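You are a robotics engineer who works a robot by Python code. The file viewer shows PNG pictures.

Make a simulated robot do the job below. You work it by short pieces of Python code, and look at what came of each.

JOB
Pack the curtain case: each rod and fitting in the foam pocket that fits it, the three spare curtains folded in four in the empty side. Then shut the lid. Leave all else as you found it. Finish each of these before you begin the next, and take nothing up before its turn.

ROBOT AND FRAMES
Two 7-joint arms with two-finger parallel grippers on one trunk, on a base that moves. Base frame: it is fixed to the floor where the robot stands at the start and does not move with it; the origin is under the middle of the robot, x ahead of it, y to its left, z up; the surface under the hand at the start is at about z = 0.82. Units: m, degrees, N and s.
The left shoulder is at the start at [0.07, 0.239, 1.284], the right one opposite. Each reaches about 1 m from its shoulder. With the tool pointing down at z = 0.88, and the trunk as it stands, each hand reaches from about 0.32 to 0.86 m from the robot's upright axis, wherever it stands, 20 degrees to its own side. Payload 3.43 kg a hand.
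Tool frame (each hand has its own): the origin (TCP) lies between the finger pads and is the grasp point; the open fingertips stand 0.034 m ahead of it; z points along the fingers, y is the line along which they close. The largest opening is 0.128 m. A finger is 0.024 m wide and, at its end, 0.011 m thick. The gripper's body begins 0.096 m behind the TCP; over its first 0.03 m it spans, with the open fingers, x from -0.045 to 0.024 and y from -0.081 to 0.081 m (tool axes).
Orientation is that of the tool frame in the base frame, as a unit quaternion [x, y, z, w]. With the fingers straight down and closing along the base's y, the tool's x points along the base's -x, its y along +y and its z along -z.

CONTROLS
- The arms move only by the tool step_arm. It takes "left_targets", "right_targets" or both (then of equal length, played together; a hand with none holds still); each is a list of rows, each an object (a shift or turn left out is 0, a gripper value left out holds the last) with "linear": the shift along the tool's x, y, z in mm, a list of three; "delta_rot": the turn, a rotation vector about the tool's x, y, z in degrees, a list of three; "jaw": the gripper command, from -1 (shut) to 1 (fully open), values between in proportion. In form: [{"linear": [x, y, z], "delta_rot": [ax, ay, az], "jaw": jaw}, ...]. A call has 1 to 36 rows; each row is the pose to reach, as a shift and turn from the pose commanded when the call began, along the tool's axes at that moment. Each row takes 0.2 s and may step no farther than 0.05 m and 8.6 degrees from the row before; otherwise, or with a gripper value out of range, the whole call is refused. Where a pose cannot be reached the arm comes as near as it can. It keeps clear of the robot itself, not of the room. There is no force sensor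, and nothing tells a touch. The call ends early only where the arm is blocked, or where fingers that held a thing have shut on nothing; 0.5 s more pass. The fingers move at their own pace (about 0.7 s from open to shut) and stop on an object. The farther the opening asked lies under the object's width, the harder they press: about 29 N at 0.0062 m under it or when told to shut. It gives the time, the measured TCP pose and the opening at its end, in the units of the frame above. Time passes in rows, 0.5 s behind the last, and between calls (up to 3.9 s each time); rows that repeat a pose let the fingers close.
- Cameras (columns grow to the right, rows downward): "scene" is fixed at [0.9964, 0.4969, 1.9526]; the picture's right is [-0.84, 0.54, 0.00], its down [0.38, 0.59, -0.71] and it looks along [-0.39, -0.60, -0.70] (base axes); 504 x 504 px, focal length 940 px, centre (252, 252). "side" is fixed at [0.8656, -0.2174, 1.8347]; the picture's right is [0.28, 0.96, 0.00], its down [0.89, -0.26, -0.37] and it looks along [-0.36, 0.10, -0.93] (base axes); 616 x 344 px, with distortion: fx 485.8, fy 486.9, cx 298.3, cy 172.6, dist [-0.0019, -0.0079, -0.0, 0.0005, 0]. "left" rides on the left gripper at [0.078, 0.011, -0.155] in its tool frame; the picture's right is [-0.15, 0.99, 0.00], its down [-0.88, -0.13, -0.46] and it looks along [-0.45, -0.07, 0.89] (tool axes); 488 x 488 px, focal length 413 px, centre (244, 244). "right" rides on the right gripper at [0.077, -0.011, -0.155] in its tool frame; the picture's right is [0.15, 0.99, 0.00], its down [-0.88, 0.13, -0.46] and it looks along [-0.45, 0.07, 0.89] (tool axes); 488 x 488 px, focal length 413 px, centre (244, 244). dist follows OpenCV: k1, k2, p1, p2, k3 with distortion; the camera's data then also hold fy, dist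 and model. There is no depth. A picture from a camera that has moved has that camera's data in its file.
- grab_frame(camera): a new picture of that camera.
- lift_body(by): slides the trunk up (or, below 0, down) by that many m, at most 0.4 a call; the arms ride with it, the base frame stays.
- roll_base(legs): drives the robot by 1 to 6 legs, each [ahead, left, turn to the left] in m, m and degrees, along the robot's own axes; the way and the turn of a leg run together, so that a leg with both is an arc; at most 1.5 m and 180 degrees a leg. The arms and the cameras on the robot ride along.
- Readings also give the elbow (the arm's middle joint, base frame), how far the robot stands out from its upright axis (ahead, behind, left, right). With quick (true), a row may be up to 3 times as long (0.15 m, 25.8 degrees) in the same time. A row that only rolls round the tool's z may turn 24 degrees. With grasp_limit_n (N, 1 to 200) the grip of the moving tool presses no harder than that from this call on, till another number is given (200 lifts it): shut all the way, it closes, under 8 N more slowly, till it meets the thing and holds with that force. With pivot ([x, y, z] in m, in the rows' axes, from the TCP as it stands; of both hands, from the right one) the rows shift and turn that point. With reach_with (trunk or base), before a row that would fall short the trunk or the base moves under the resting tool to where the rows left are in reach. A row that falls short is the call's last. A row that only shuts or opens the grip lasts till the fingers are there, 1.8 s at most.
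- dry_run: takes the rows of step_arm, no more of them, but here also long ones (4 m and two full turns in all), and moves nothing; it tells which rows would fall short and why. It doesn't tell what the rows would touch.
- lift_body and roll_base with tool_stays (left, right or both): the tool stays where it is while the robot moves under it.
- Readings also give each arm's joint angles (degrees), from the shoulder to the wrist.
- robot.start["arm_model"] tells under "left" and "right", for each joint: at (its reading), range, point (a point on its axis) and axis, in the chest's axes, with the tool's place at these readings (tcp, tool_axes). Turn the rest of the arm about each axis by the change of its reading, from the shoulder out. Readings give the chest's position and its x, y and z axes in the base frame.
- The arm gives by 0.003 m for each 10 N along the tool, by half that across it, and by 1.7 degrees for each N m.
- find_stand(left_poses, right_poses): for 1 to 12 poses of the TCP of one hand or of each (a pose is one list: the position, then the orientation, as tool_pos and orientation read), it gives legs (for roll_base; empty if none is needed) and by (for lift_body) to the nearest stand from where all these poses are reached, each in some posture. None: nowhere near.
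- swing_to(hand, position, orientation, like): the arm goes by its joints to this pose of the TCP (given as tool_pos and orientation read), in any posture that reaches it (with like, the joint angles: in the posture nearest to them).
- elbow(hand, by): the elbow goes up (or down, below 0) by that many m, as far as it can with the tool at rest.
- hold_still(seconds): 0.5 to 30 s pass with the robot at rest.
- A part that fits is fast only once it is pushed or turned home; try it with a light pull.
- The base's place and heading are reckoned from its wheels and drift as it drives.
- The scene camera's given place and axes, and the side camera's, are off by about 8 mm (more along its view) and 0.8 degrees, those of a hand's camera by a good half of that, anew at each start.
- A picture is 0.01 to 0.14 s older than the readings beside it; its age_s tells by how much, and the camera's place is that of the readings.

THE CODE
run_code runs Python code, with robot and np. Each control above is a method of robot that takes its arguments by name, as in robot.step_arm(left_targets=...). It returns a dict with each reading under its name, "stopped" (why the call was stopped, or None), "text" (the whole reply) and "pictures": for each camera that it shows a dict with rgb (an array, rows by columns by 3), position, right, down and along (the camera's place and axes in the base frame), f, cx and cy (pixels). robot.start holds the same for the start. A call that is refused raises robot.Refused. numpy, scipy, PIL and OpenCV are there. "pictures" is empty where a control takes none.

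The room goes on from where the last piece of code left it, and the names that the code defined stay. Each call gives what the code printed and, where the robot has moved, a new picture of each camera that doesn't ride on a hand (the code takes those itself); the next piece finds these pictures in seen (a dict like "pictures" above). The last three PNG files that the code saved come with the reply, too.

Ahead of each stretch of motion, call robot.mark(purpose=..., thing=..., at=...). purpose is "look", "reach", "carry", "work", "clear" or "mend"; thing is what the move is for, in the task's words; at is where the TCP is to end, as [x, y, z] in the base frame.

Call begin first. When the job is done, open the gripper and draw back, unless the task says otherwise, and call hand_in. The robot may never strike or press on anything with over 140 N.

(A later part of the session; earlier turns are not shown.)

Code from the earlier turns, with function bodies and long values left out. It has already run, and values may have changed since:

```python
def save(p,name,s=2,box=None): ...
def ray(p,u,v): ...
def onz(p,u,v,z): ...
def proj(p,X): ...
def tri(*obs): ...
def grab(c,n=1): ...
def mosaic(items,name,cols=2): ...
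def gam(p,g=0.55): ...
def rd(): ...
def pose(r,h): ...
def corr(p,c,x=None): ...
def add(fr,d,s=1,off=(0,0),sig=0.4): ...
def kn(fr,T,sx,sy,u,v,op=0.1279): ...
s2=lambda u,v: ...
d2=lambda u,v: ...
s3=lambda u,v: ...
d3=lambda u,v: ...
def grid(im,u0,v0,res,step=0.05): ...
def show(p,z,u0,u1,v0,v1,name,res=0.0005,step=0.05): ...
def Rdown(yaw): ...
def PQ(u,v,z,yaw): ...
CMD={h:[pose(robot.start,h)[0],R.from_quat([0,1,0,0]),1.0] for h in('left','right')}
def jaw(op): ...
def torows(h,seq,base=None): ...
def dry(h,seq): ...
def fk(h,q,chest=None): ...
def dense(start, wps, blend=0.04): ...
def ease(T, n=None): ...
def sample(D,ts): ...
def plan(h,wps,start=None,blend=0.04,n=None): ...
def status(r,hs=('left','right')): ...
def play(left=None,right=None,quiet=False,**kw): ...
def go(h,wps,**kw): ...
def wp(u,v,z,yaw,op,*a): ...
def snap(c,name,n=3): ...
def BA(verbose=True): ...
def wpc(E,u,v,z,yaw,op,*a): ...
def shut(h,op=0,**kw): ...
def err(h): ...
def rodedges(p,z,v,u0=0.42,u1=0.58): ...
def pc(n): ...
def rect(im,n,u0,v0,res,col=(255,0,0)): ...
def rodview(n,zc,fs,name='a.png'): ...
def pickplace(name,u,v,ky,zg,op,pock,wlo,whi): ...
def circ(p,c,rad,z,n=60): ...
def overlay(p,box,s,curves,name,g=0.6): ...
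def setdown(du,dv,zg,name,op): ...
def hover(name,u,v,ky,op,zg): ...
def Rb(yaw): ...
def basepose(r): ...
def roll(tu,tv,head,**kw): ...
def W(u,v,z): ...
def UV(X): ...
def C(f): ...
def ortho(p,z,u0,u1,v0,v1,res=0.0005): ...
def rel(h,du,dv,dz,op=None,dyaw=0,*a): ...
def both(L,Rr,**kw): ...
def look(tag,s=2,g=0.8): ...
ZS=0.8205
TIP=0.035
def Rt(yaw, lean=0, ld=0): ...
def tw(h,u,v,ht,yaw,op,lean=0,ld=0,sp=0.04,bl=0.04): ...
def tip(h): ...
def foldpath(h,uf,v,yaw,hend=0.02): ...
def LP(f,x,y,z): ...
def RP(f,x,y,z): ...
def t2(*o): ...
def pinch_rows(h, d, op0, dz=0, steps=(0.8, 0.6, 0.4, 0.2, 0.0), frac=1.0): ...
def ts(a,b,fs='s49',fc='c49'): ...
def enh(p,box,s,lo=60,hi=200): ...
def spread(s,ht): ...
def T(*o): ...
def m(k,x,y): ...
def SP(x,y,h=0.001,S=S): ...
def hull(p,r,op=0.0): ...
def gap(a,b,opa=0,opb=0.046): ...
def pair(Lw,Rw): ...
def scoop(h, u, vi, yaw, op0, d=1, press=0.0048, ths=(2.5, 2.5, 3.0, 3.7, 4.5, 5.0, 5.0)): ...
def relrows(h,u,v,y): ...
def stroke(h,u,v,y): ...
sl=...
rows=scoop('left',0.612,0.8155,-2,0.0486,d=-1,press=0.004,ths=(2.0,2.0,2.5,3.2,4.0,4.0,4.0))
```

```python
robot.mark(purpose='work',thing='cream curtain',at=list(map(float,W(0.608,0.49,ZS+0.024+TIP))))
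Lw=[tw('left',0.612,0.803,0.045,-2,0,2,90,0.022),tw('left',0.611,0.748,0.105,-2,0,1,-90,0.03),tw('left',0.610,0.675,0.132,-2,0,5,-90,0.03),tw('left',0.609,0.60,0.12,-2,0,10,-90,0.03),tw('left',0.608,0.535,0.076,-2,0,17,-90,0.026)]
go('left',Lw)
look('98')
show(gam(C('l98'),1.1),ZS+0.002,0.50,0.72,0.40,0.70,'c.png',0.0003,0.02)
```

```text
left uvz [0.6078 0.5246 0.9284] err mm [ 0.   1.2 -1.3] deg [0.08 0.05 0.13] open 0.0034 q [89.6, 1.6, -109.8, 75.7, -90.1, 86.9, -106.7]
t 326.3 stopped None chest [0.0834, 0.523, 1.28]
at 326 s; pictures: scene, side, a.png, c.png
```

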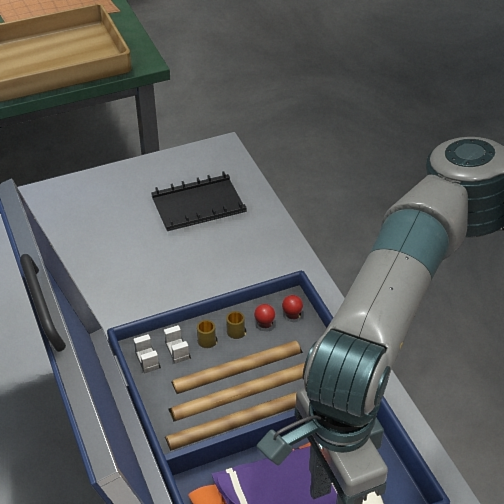

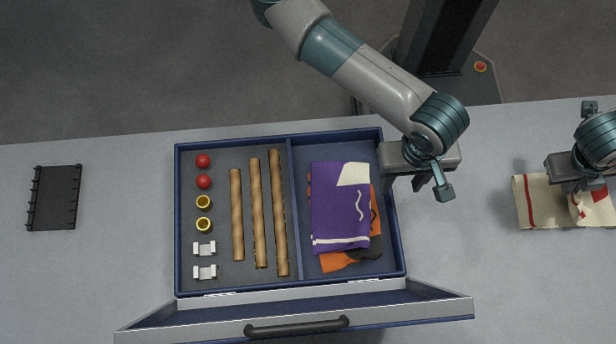

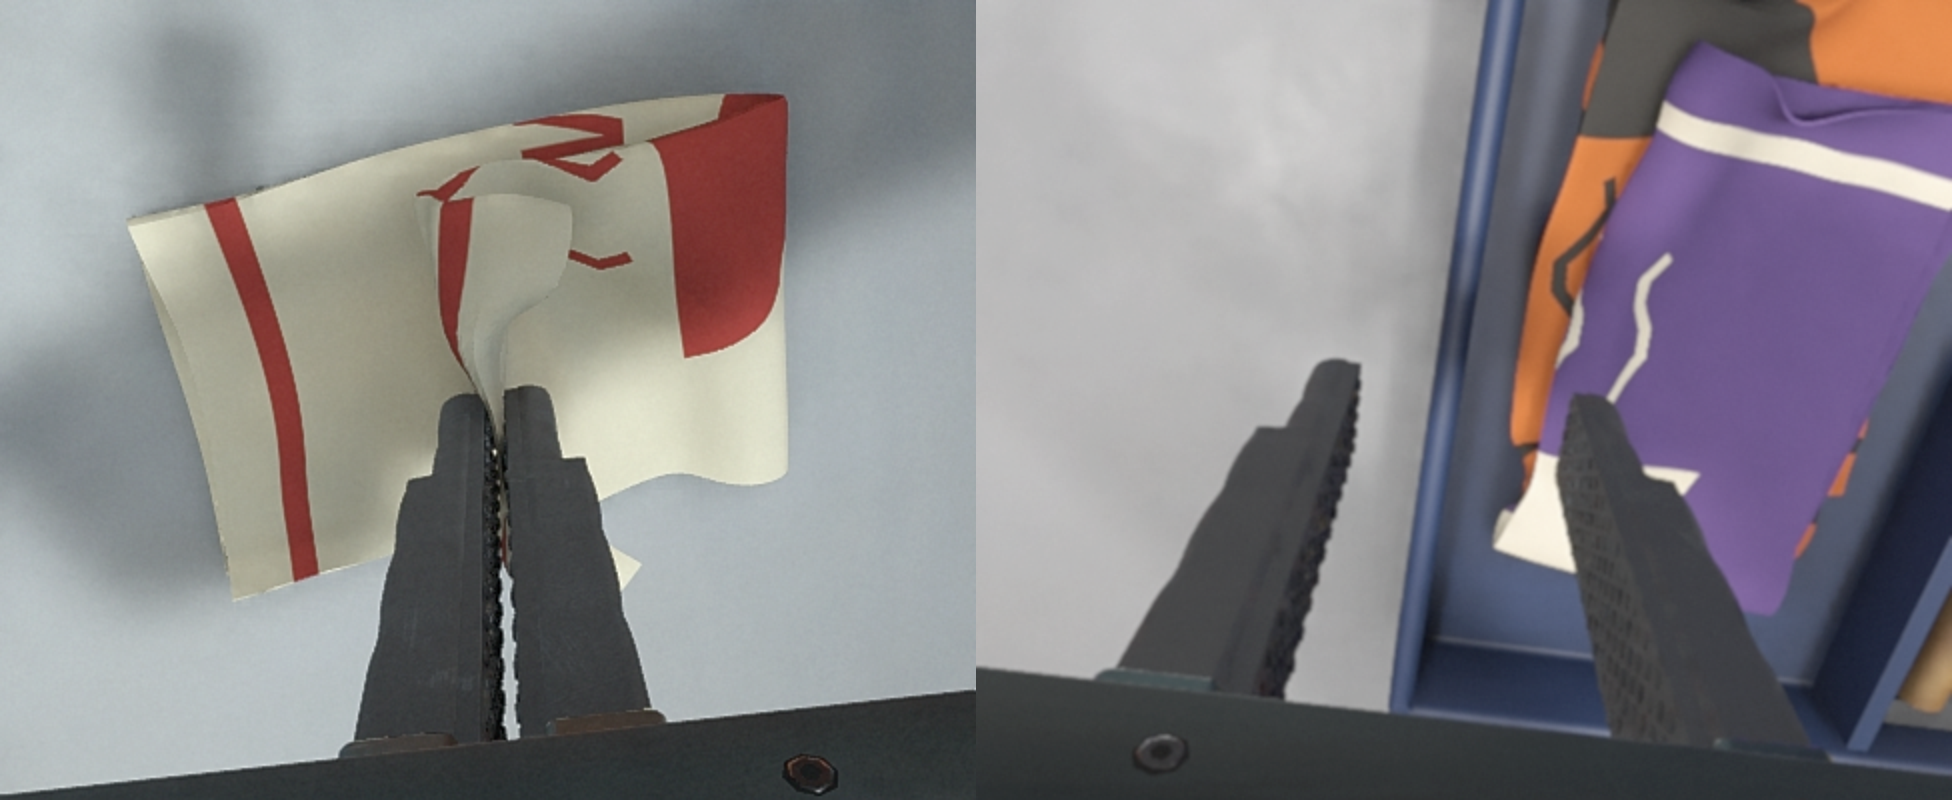

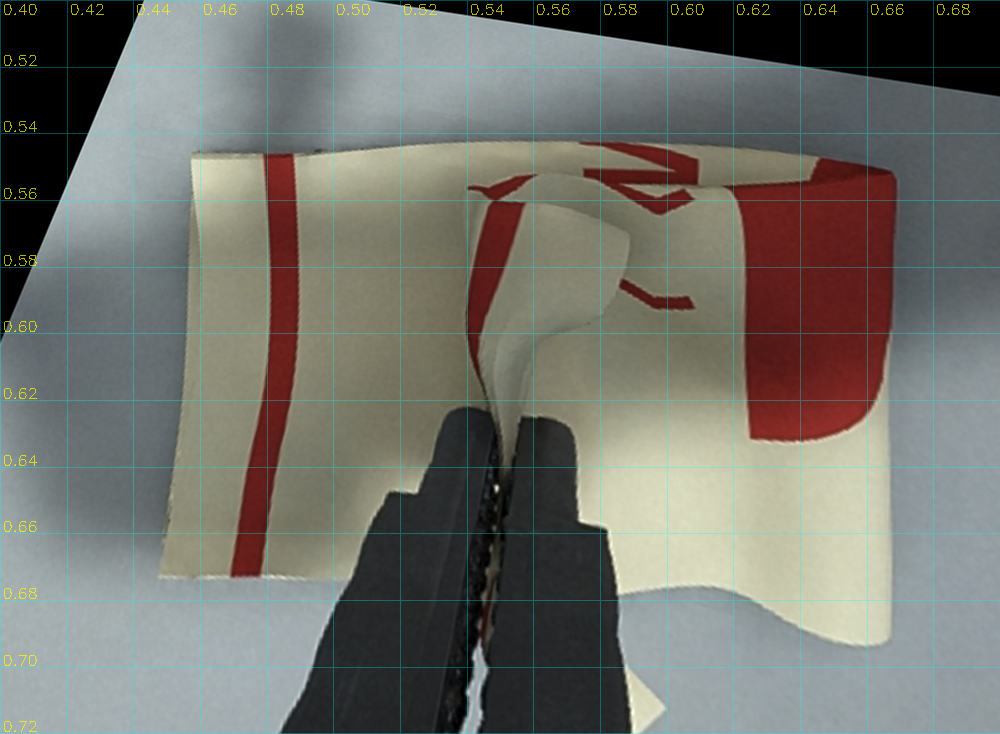

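```python
vt=0.495
sl=plan('left',[tw('left',0.608,vt,0.024,-3,0,27,-90,0.018)])
sl+=[tw('left',0.608,vt,0.024,-3,0.022,27,-90)[:3],tw('left',0.608,vt,0.024,-3,0.047,27,-90)[:3],tw('left',0.608,vt-0.001,0.024,-3,0.047,21,-90)[:3],tw('left',0.608,vt-0.003,0.023,-3,0.047,13,-90)[:3],tw('left',0.608,vt-0.006,0.022,-3,0.047,6,-90)[:3]]
play(left=sl)
look('99')
save(gam(C('s99'),0.9),'b.png',8,(490,150,616,250))
```

```text
left uvz [0.608  0.4863 0.8762] err mm [ 0.5  2.3 -0.8] deg [ 0.44  0.   -0.26] open 0.0473 q [83.9, 1.9, -108.0, 73.4, -92.8, 76.8, -109.3]
t 330.2 stopped None chest [0.0834, 0.5228, 1.28]
at 330 s; pictures: scene, side, a.png, b.png
```

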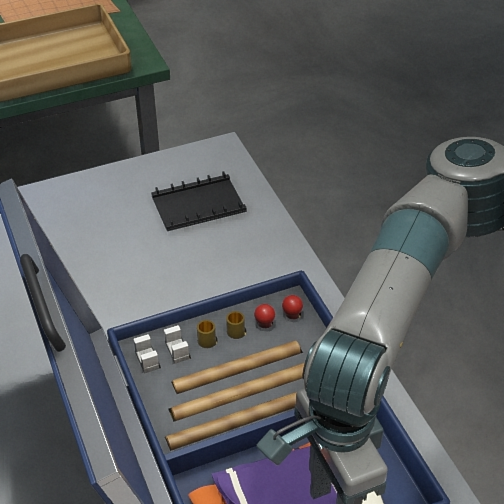

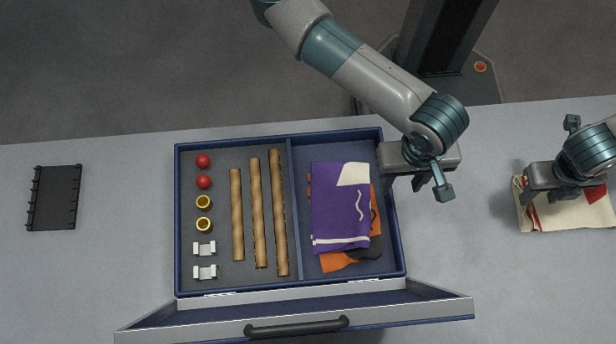

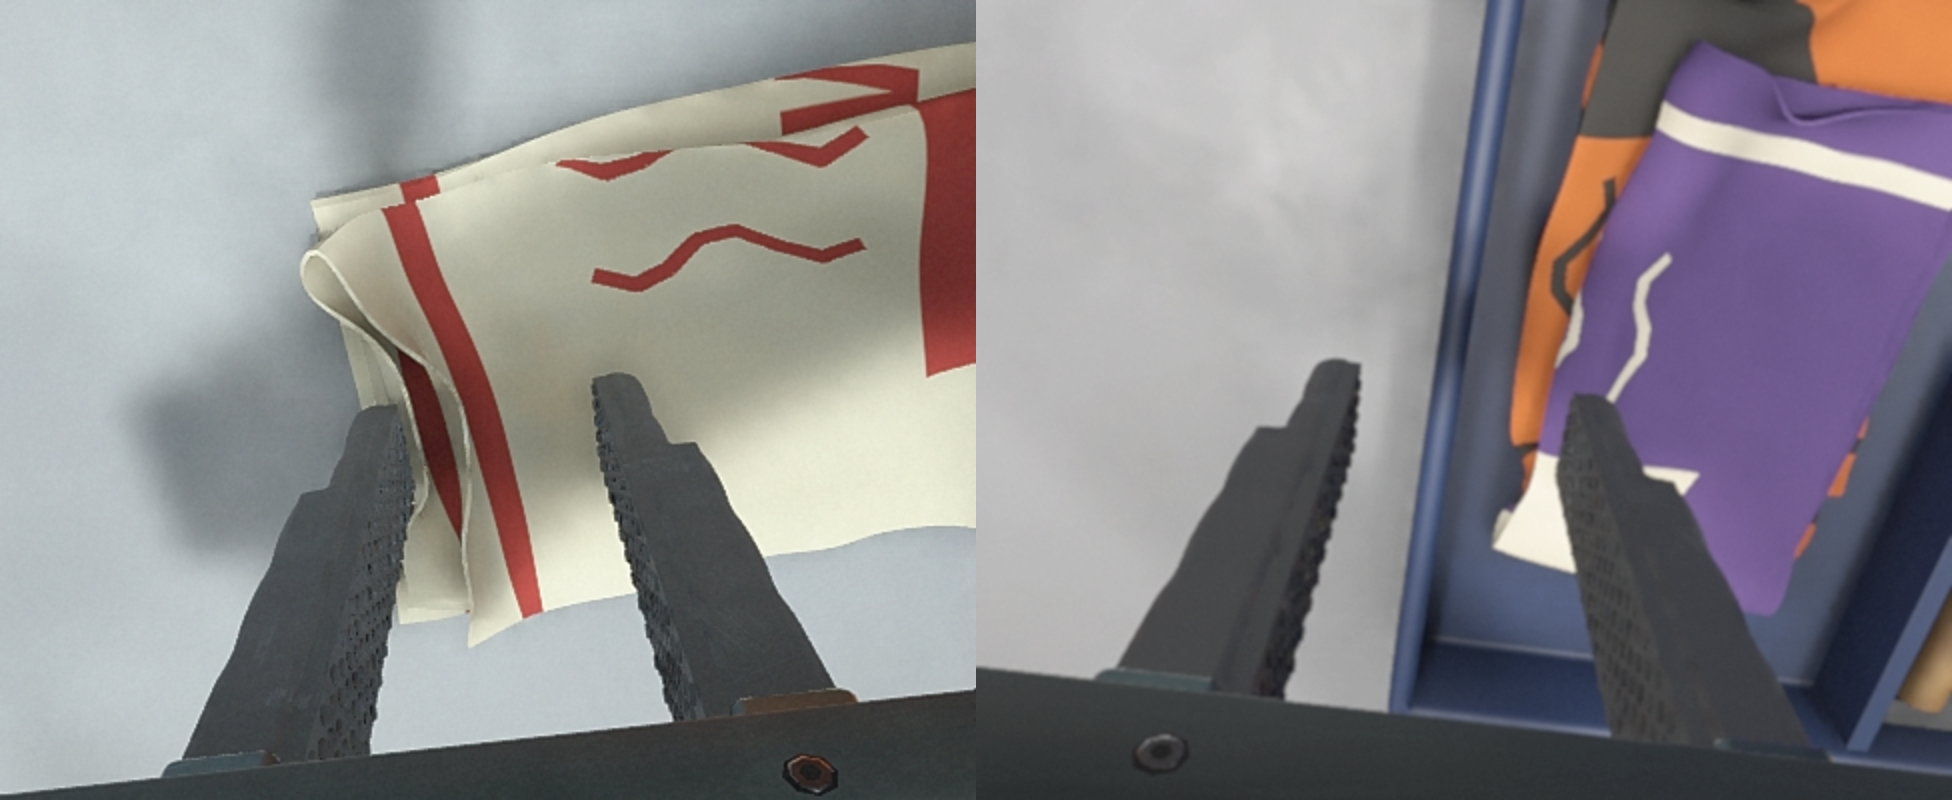

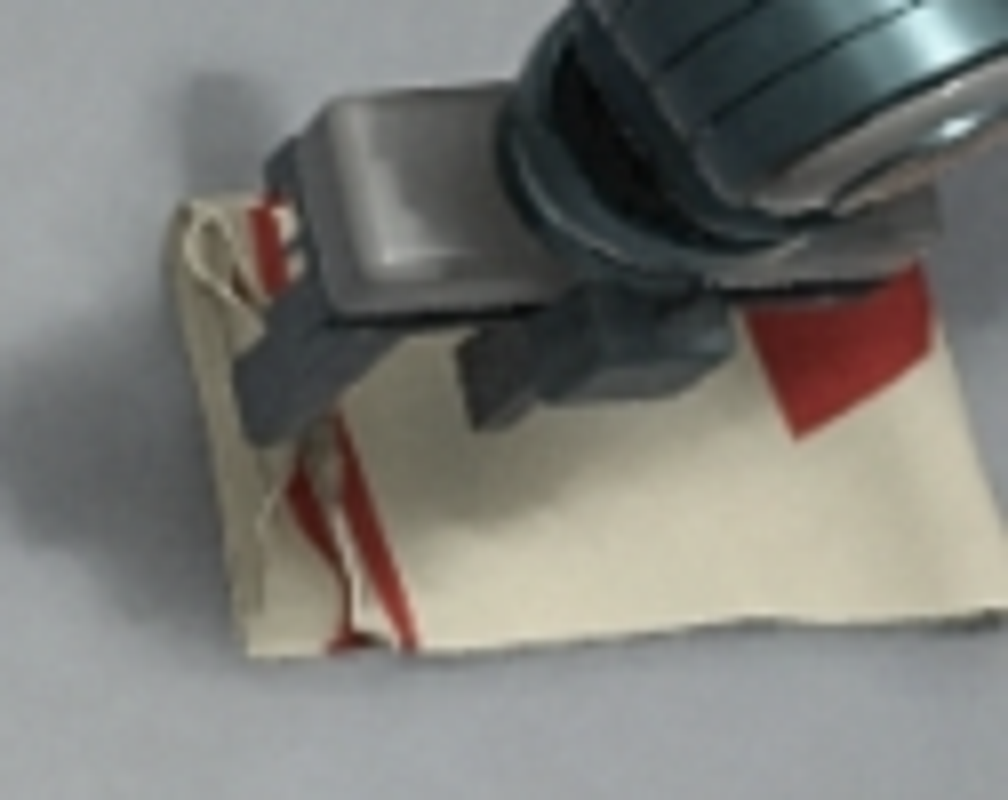

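```python
Lw=[tw('left',0.616,0.474,0.018,-3,0.047,0,90,0.014,0.006),tw('left',0.620,0.450,0.011,-3,0.047,3,90,0.012,0.006),tw('left',0.620,0.427,0.0085,-3,0.047,4,90,0.01,0.004),tw('left',0.620,0.422,0.05,-3,0.047,4,90,0.022)]
go('left',Lw)
look('100')
save(gam(C('s100'),0.9),'b.png',8,(490,150,616,250))
```

```text
left uvz [0.6197 0.4246 0.9039] err mm [-0.   1.5 -1.2] deg [ 0.56  0.02 -0.02] open 0.0473 q [83.5, -0.3, -102.5, 69.4, -90.7, 72.6, -111.9]
t 332.5 stopped None chest [0.0833, 0.5226, 1.28]
at 333 s; pictures: scene, side, a.png, b.png
```

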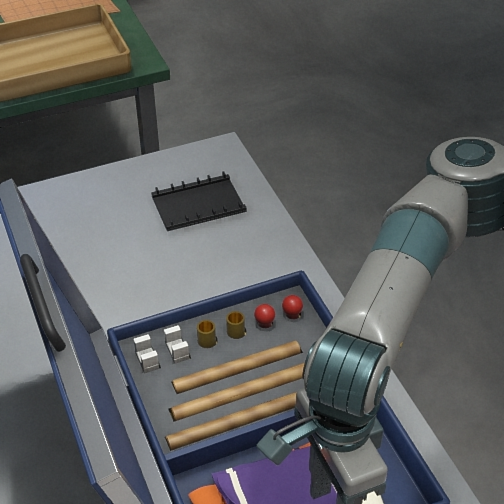

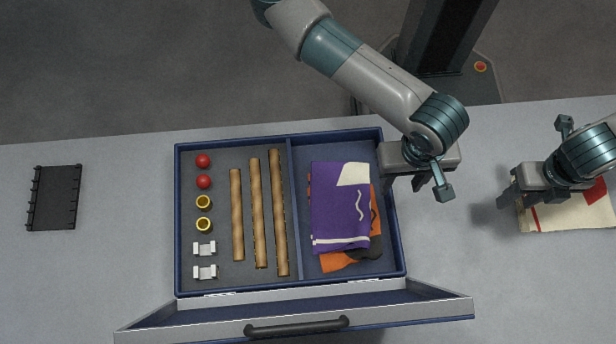

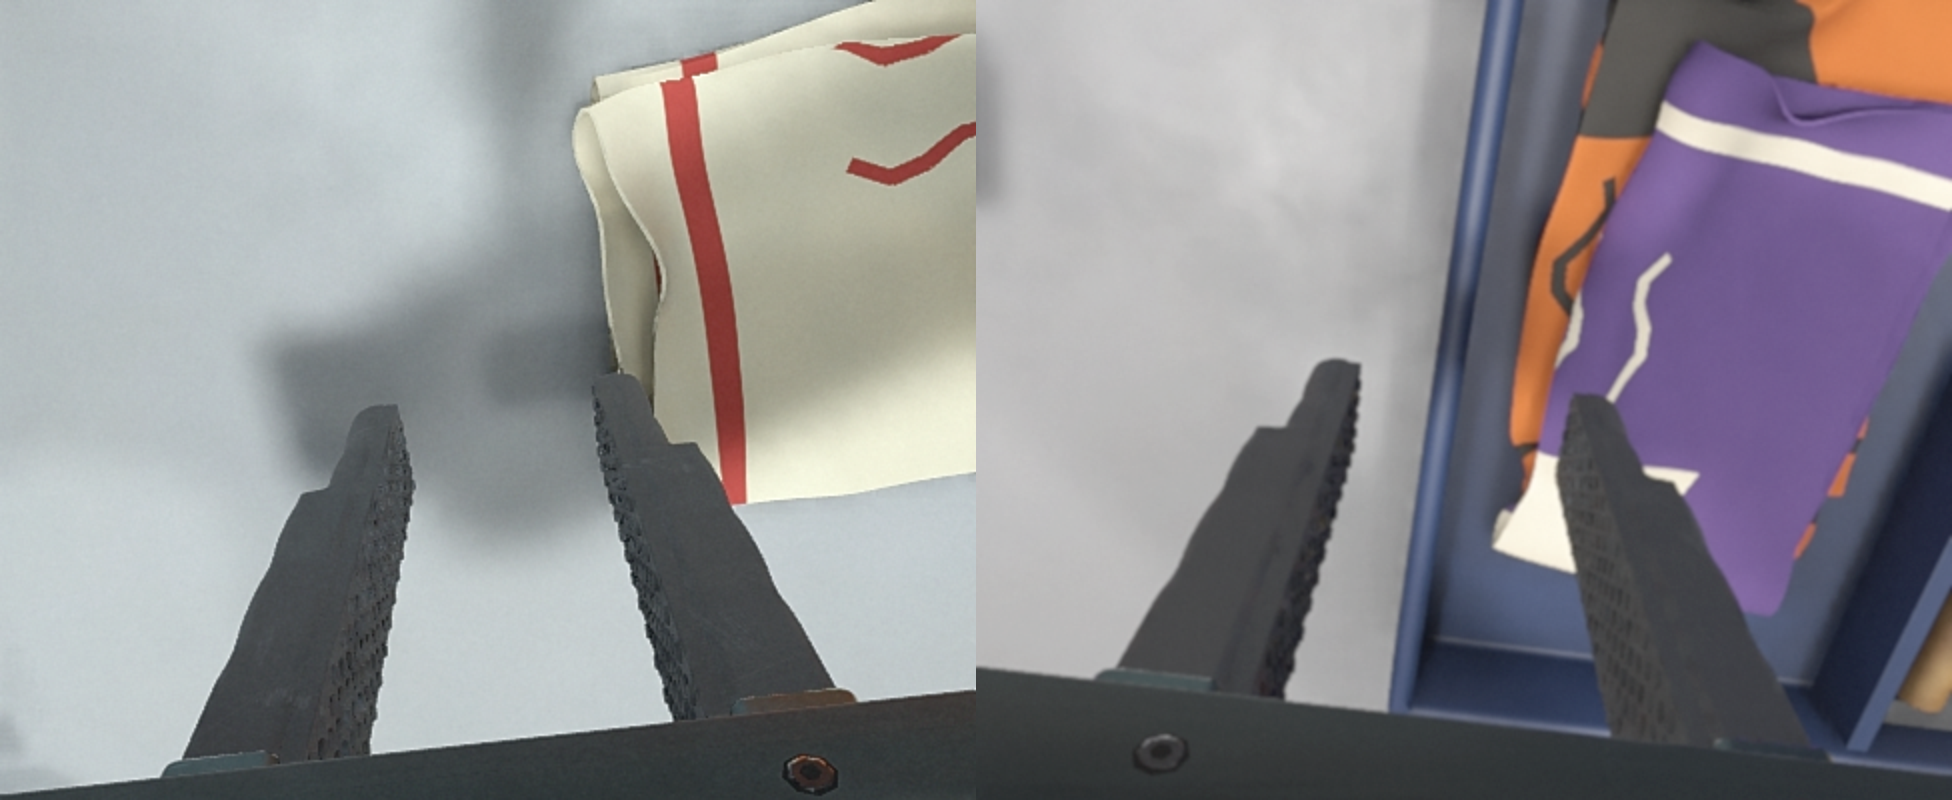

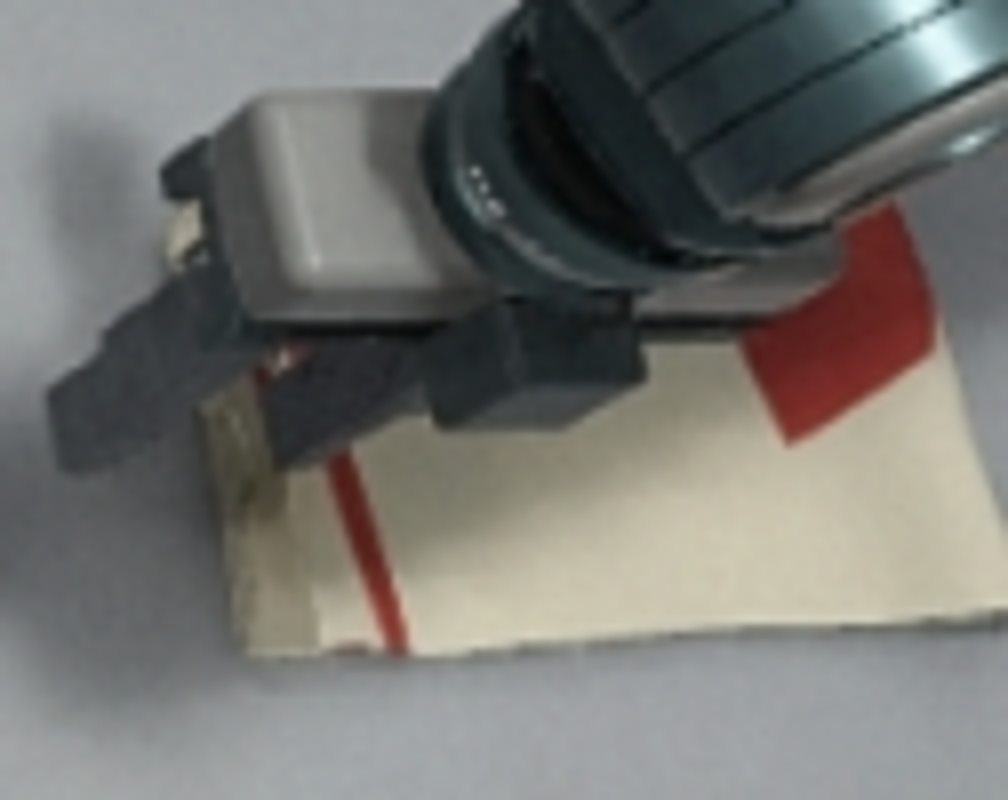

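```python
Lw=[tw('left',0.60,0.52,0.13,0,0.06,0,0,0.048,0.06),tw('left',0.50,0.80,0.20,0,0.08,0,0,0.048)]
Rw=[tw('right',0.605,0.38,0.115,-182,0.05,0,0,0.035,0.06),tw('right',0.611,0.472,0.045,-183,0.05,2.5,-90,0.025)]
sl=plan('left',Lw);sr=plan('right',Rw);sr=[tuple(CMD['right'])]*1+sr
N=max(len(sl),len(sr));print(len(sl),len(sr),[float(gap(sl[min(i,len(sl)-1)],sr[min(i,len(sr)-1)],0.046,0.05)) for i in range(N)])
robot.mark(purpose='reach',thing='cream curtain',at=list(map(float,W(0.611,0.472,ZS+TIP))))
play(left=sl,right=sr)
look('101')
show(gam(C('r101'),1.2),ZS+0.002,0.52,0.70,0.41,0.67,'b.png',0.00025,0.02)
```

```text
10 13 [0.119, 0.134, 0.136, 0.144, 0.154, 0.164, 0.175, 0.189, 0.215, 0.222, 0.208, 0.197, 0.191]
left uvz [0.5001 0.7998 1.0551] err mm [ 0.3  1.1 -0.1] deg [ 0.12  0.1  -0.24] open 0.0785 q [102.5, 52.5, -103.8, 121.2, -85.6, 82.9, -111.9]
right uvz [0.611  0.4711 0.9012] err mm [0.3 2.  1.6] deg [-0.34 -0.15  0.32] open 0.0507 q [69.8, 21.5, -80.4, 89.1, -108.3, 89.2, 67.7]
t 336.5 stopped None chest [0.0837, 0.5261, 1.2784]
at 337 s; pictures: scene, side, a.png, b.png
```

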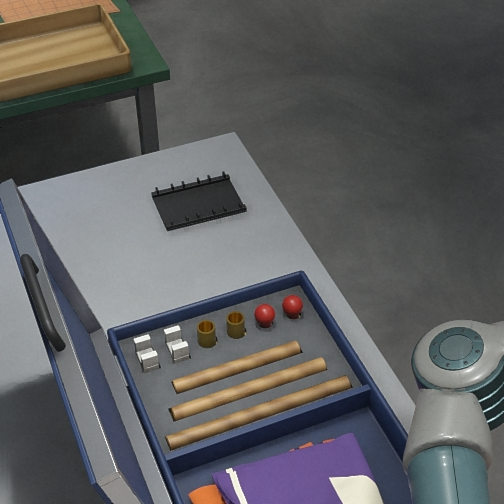

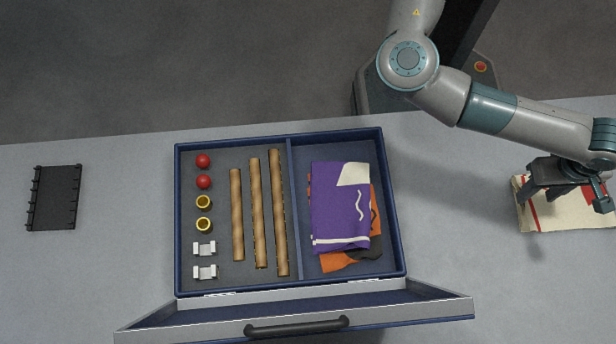

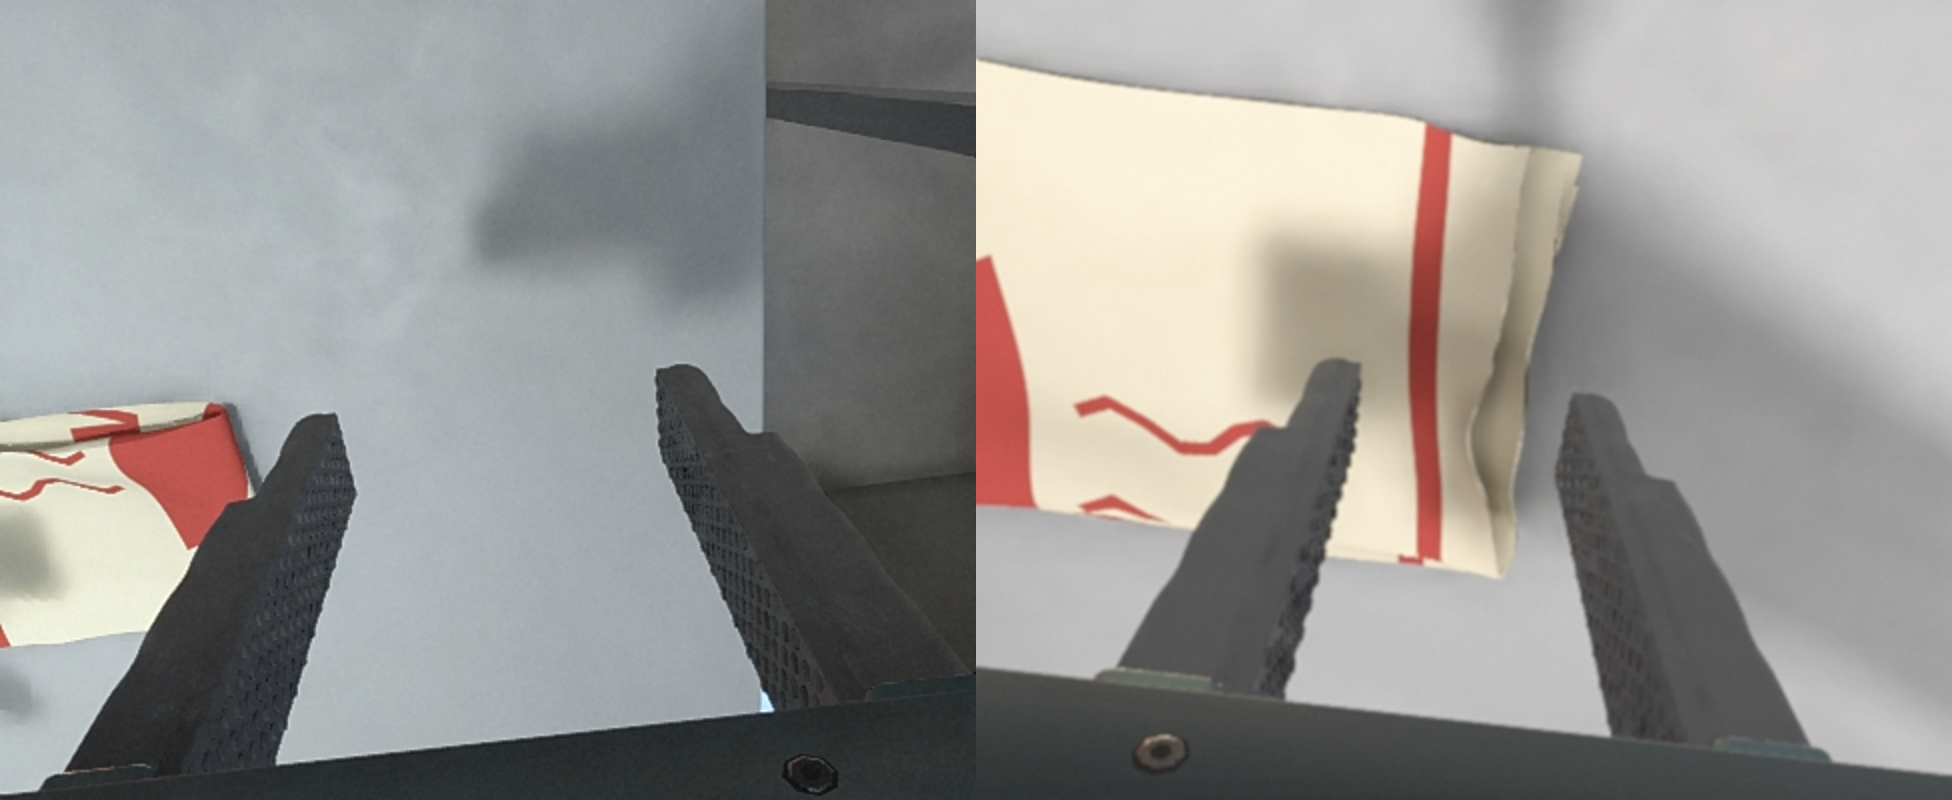

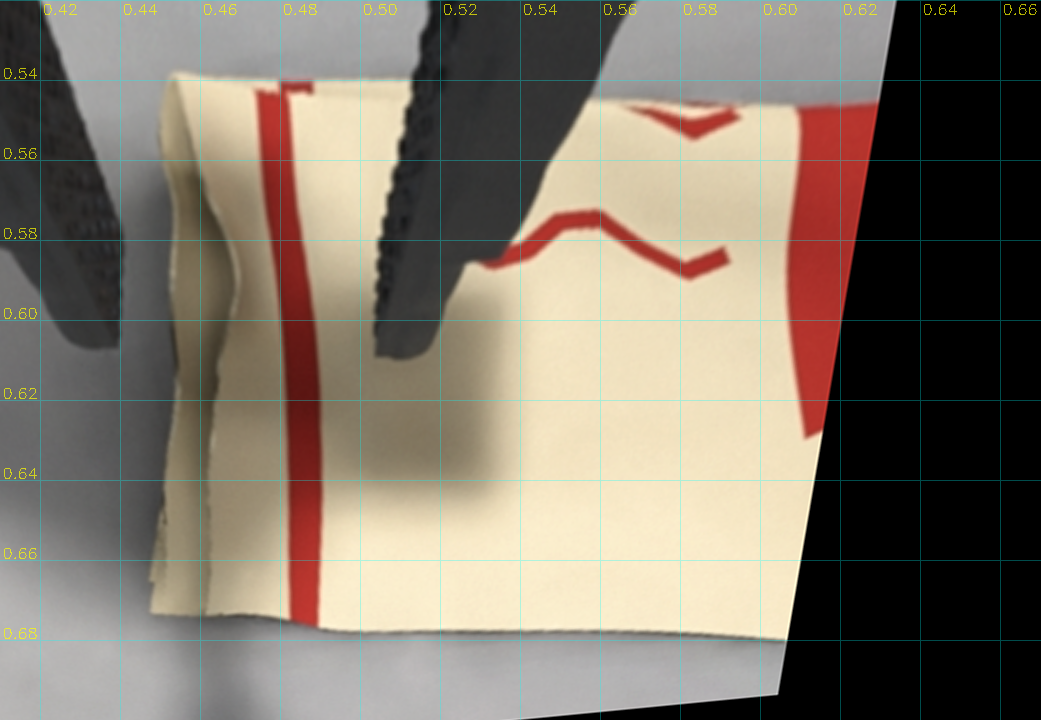

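```python
rows=scoop('right',0.611,0.497,-182,0.0500)
go('right',[tw('right',0.611,0.472,0.02,-182,0.051,2.5,-90,0.016,0.004),rows[0]+(0.012,)])
print(tip('right'))
play(right=rows[1:]+[rows[-1]])
print(tip('right'))
look('102')
save(gam(C('s102'),0.9),'b.png',8,(490,150,616,250))
```

```text
right uvz [0.6114 0.4708 0.8563] err mm [0.6 1.6 5.2] deg [-0.21 -0.03  0.14] open 0.0504 q [66.7, 20.8, -82.0, 85.8, -110.9, 85.5, 65.0]
t 338.0 stopped None chest [0.0828, 0.5262, 1.2785]
[0.6114 0.4722 0.0008]
right uvz [0.6119 0.49   0.8568] err mm [1.  0.8 6.2] deg [-0.18 -0.08  0.01] open 0.0036 q [66.1, 19.6, -81.1, 85.0, -110.5, 84.1, 65.0]
t 340.1 stopped None chest [0.0826, 0.5262, 1.2784]
[0.612  0.4929 0.0014]
at 340 s; pictures: scene, side, a.png, b.png
```

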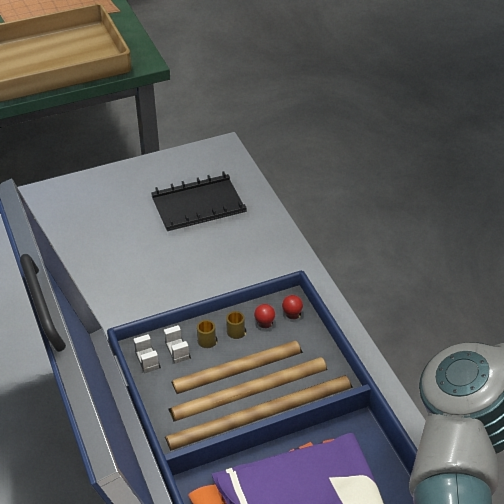

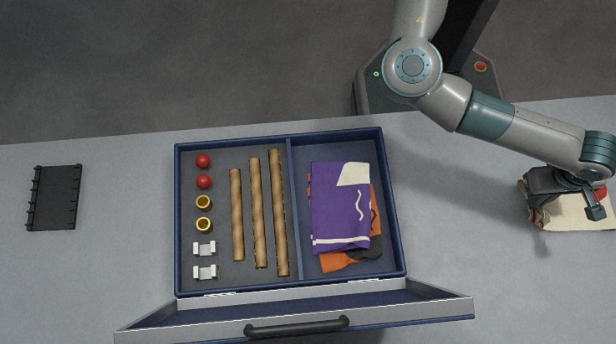

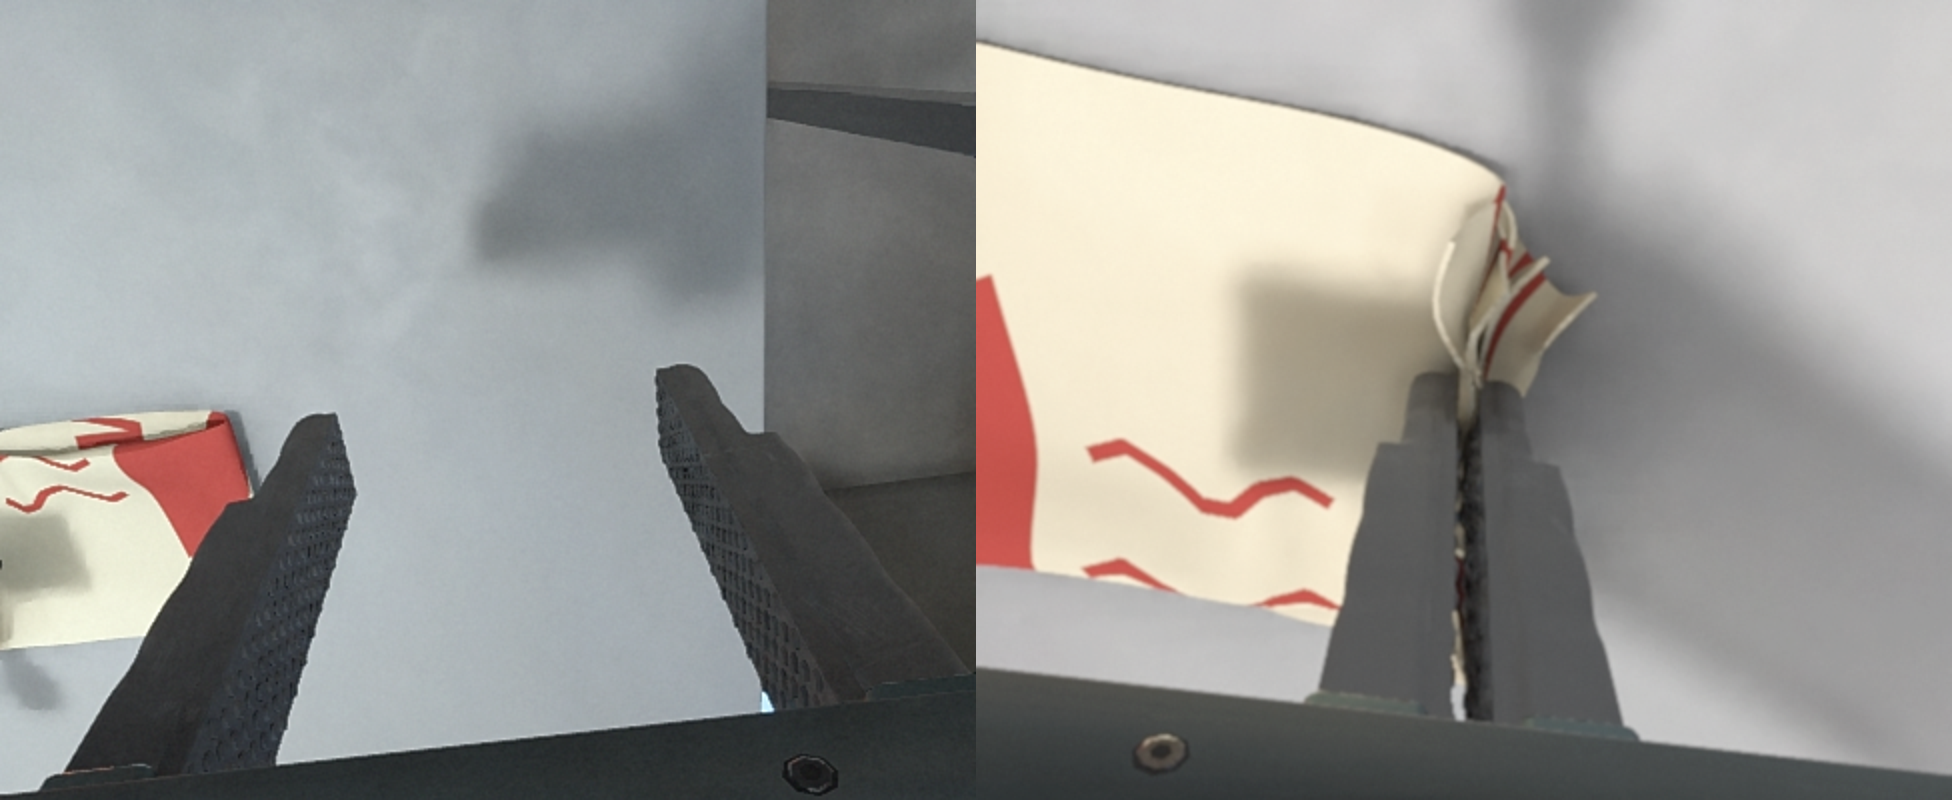

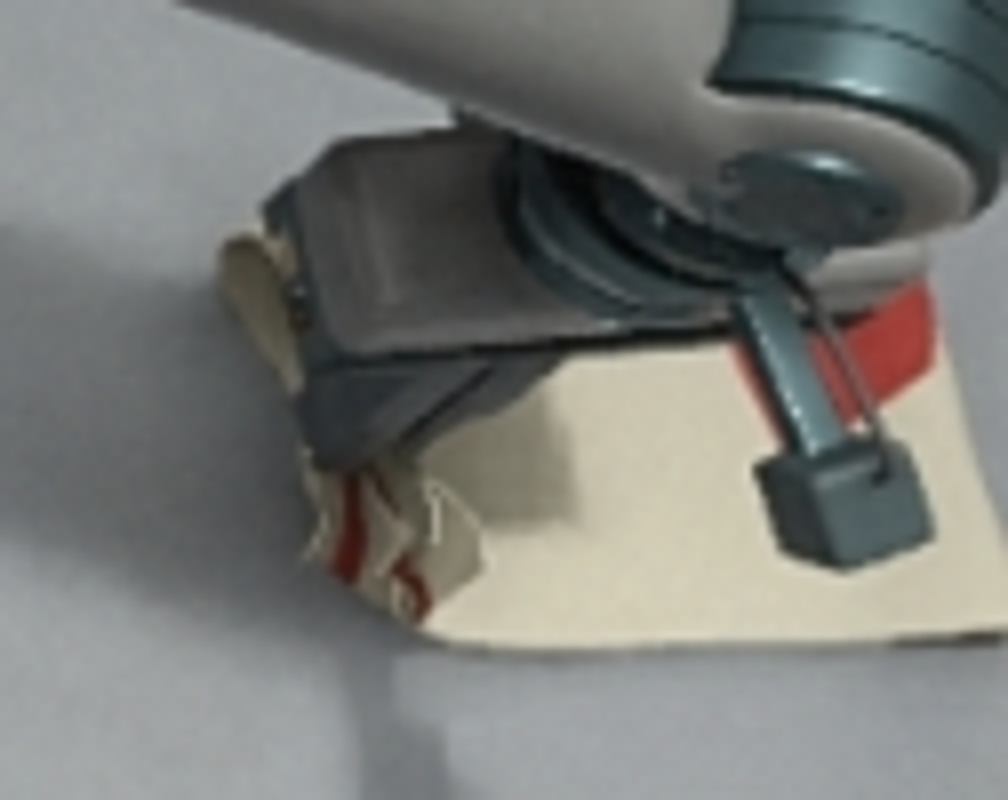

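```python
robot.mark(purpose='carry',thing='cream curtain',at=list(map(float,W(0.66,0.072,ZS+0.045+TIP))))
go('right',[tw('right',0.605,0.50,0.085,-175,0,0,-90,0.025)])
look('103')
save(gam(C('s103'),0.9),'b.png',8,(490,130,616,250))
```

```text
right uvz [0.6053 0.5003 0.9417] err mm [0.5 1.6 2.1] deg [ 0.22 -0.13  0.04] open 0.0034 q [73.6, 17.8, -80.6, 89.5, -105.9, 93.6, 64.1]
t 341.6 stopped None chest [0.0837, 0.5263, 1.2783]
at 342 s; pictures: scene, side, a.png, b.png
```

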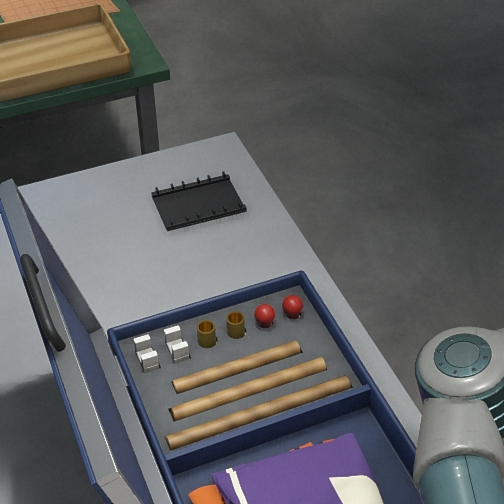

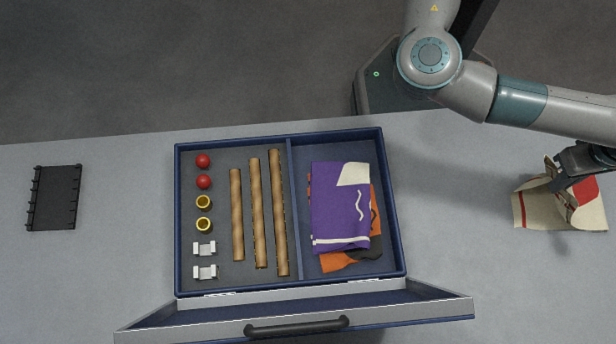

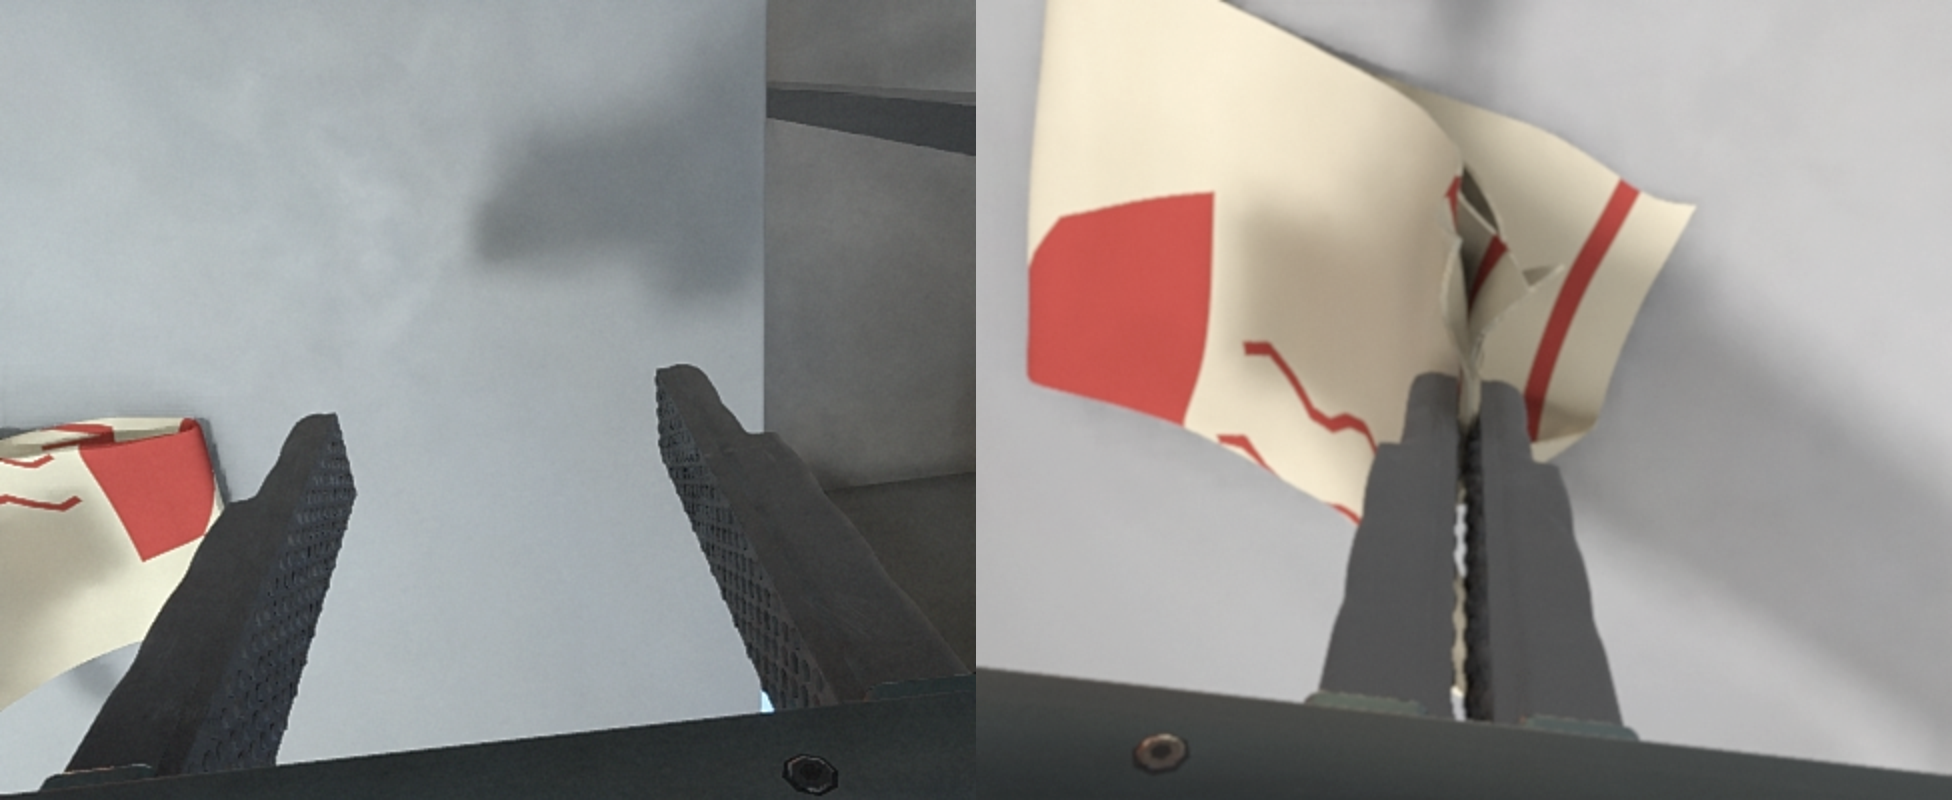

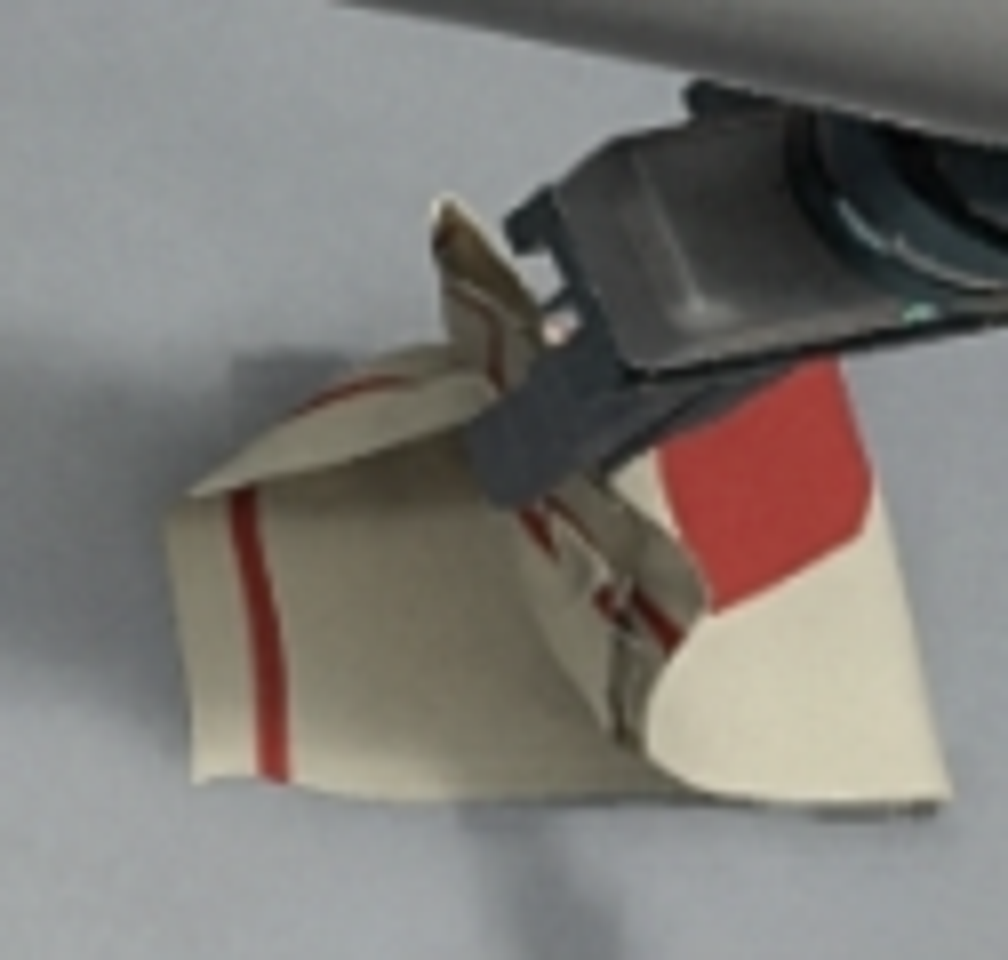

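```python
print(T((C('r103'),(1696-976)/2,206/2),(C('s103'),490+193/8,130+783/8)))
print([RP('r103',*px,ZS+0.002) for px in [(1696,206),(1640,305),(1595,425),(1520,125),(1400,80),(1630,185)]])
print(T((C('r103'),(1029-976)/2,378/2),(C('l103'),192/2,418/2)))
show(gam(C('r103'),1.2),ZS+0.002,0.52,0.70,0.41,0.67,'b.png',0.00025,0.02)
```

```text
(array([0.6618, 0.4364, 0.0007]), [0.0002, 0.0002])
[array([0.6618, 0.4367, 0.8225]), array([0.6273, 0.4437, 0.8225]), array([0.5818, 0.4452, 0.8225]), array([0.6717, 0.4976, 0.8225]), array([0.6754, 0.5359, 0.8225]), array([0.663 , 0.4593, 0.8225])]
(array([0.5537, 0.6404, 0.008 ]), [0.0024, 0.0024])
at 342 s; pictures: b.png
```

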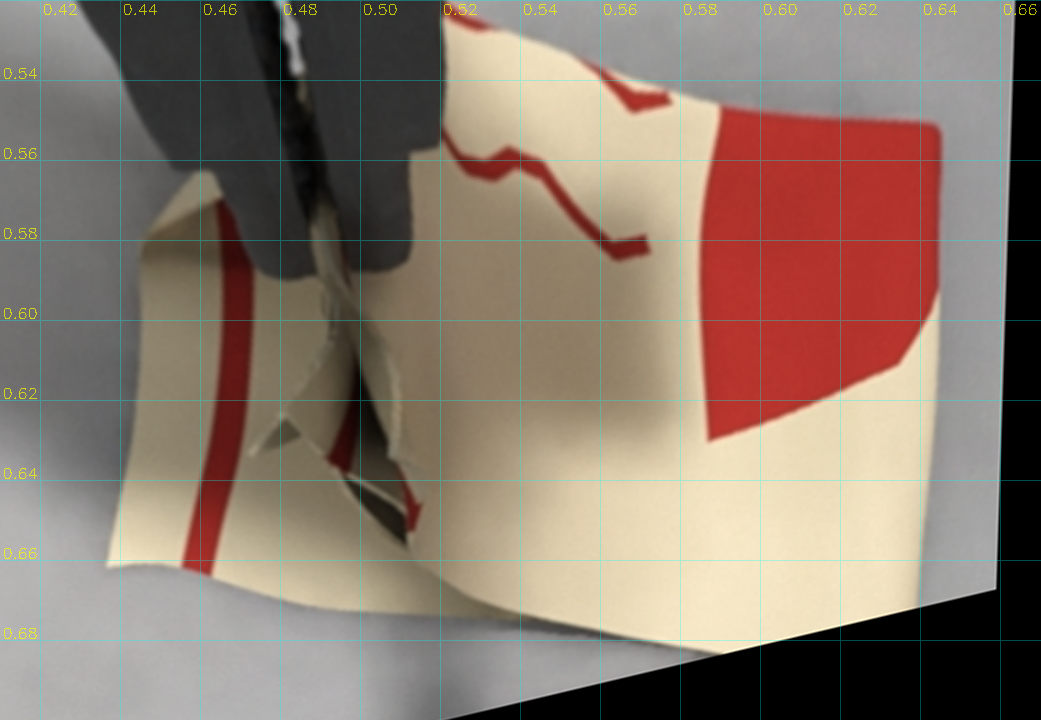

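```python
robot.mark(purpose='mend',thing='cream curtain',at=list(map(float,W(0.608,0.466,ZS+0.014+TIP))))
sr=plan('right',[tw('right',0.607,0.486,0.04,-181,0,2,-90,0.022,0.02),tw('right',0.608,0.482,0.013,-182,0,4,-90,0.016)])
sr+=[tw('right',0.608,0.477,0.013,-182,0.02,4,-90)[:3],tw('right',0.608,0.470,0.013,-182,0.04,4,-90)[:3],tw('right',0.608,0.464,0.015,-182,0.062,3.5,-90)[:3]]
play(right=sr)
look('104')
show(gam(C('r104'),1.2),ZS+0.002,0.52,0.70,0.41,0.67,'b.png',0.00025,0.02)
save(gam(C('s104'),0.9),'c.png',8,(490,150,616,250))
```

```text
right uvz [0.6082 0.4621 0.8715] err mm [0.4 1.6 2. ] deg [-0.15  0.15  0.26] open 0.0619 q [67.2, 22.7, -80.8, 88.3, -109.5, 86.3, 65.0]
t 343.8 stopped None chest [0.0836, 0.5259, 1.2784]
at 344 s; pictures: scene, side, a.png, b.png, c.png
```

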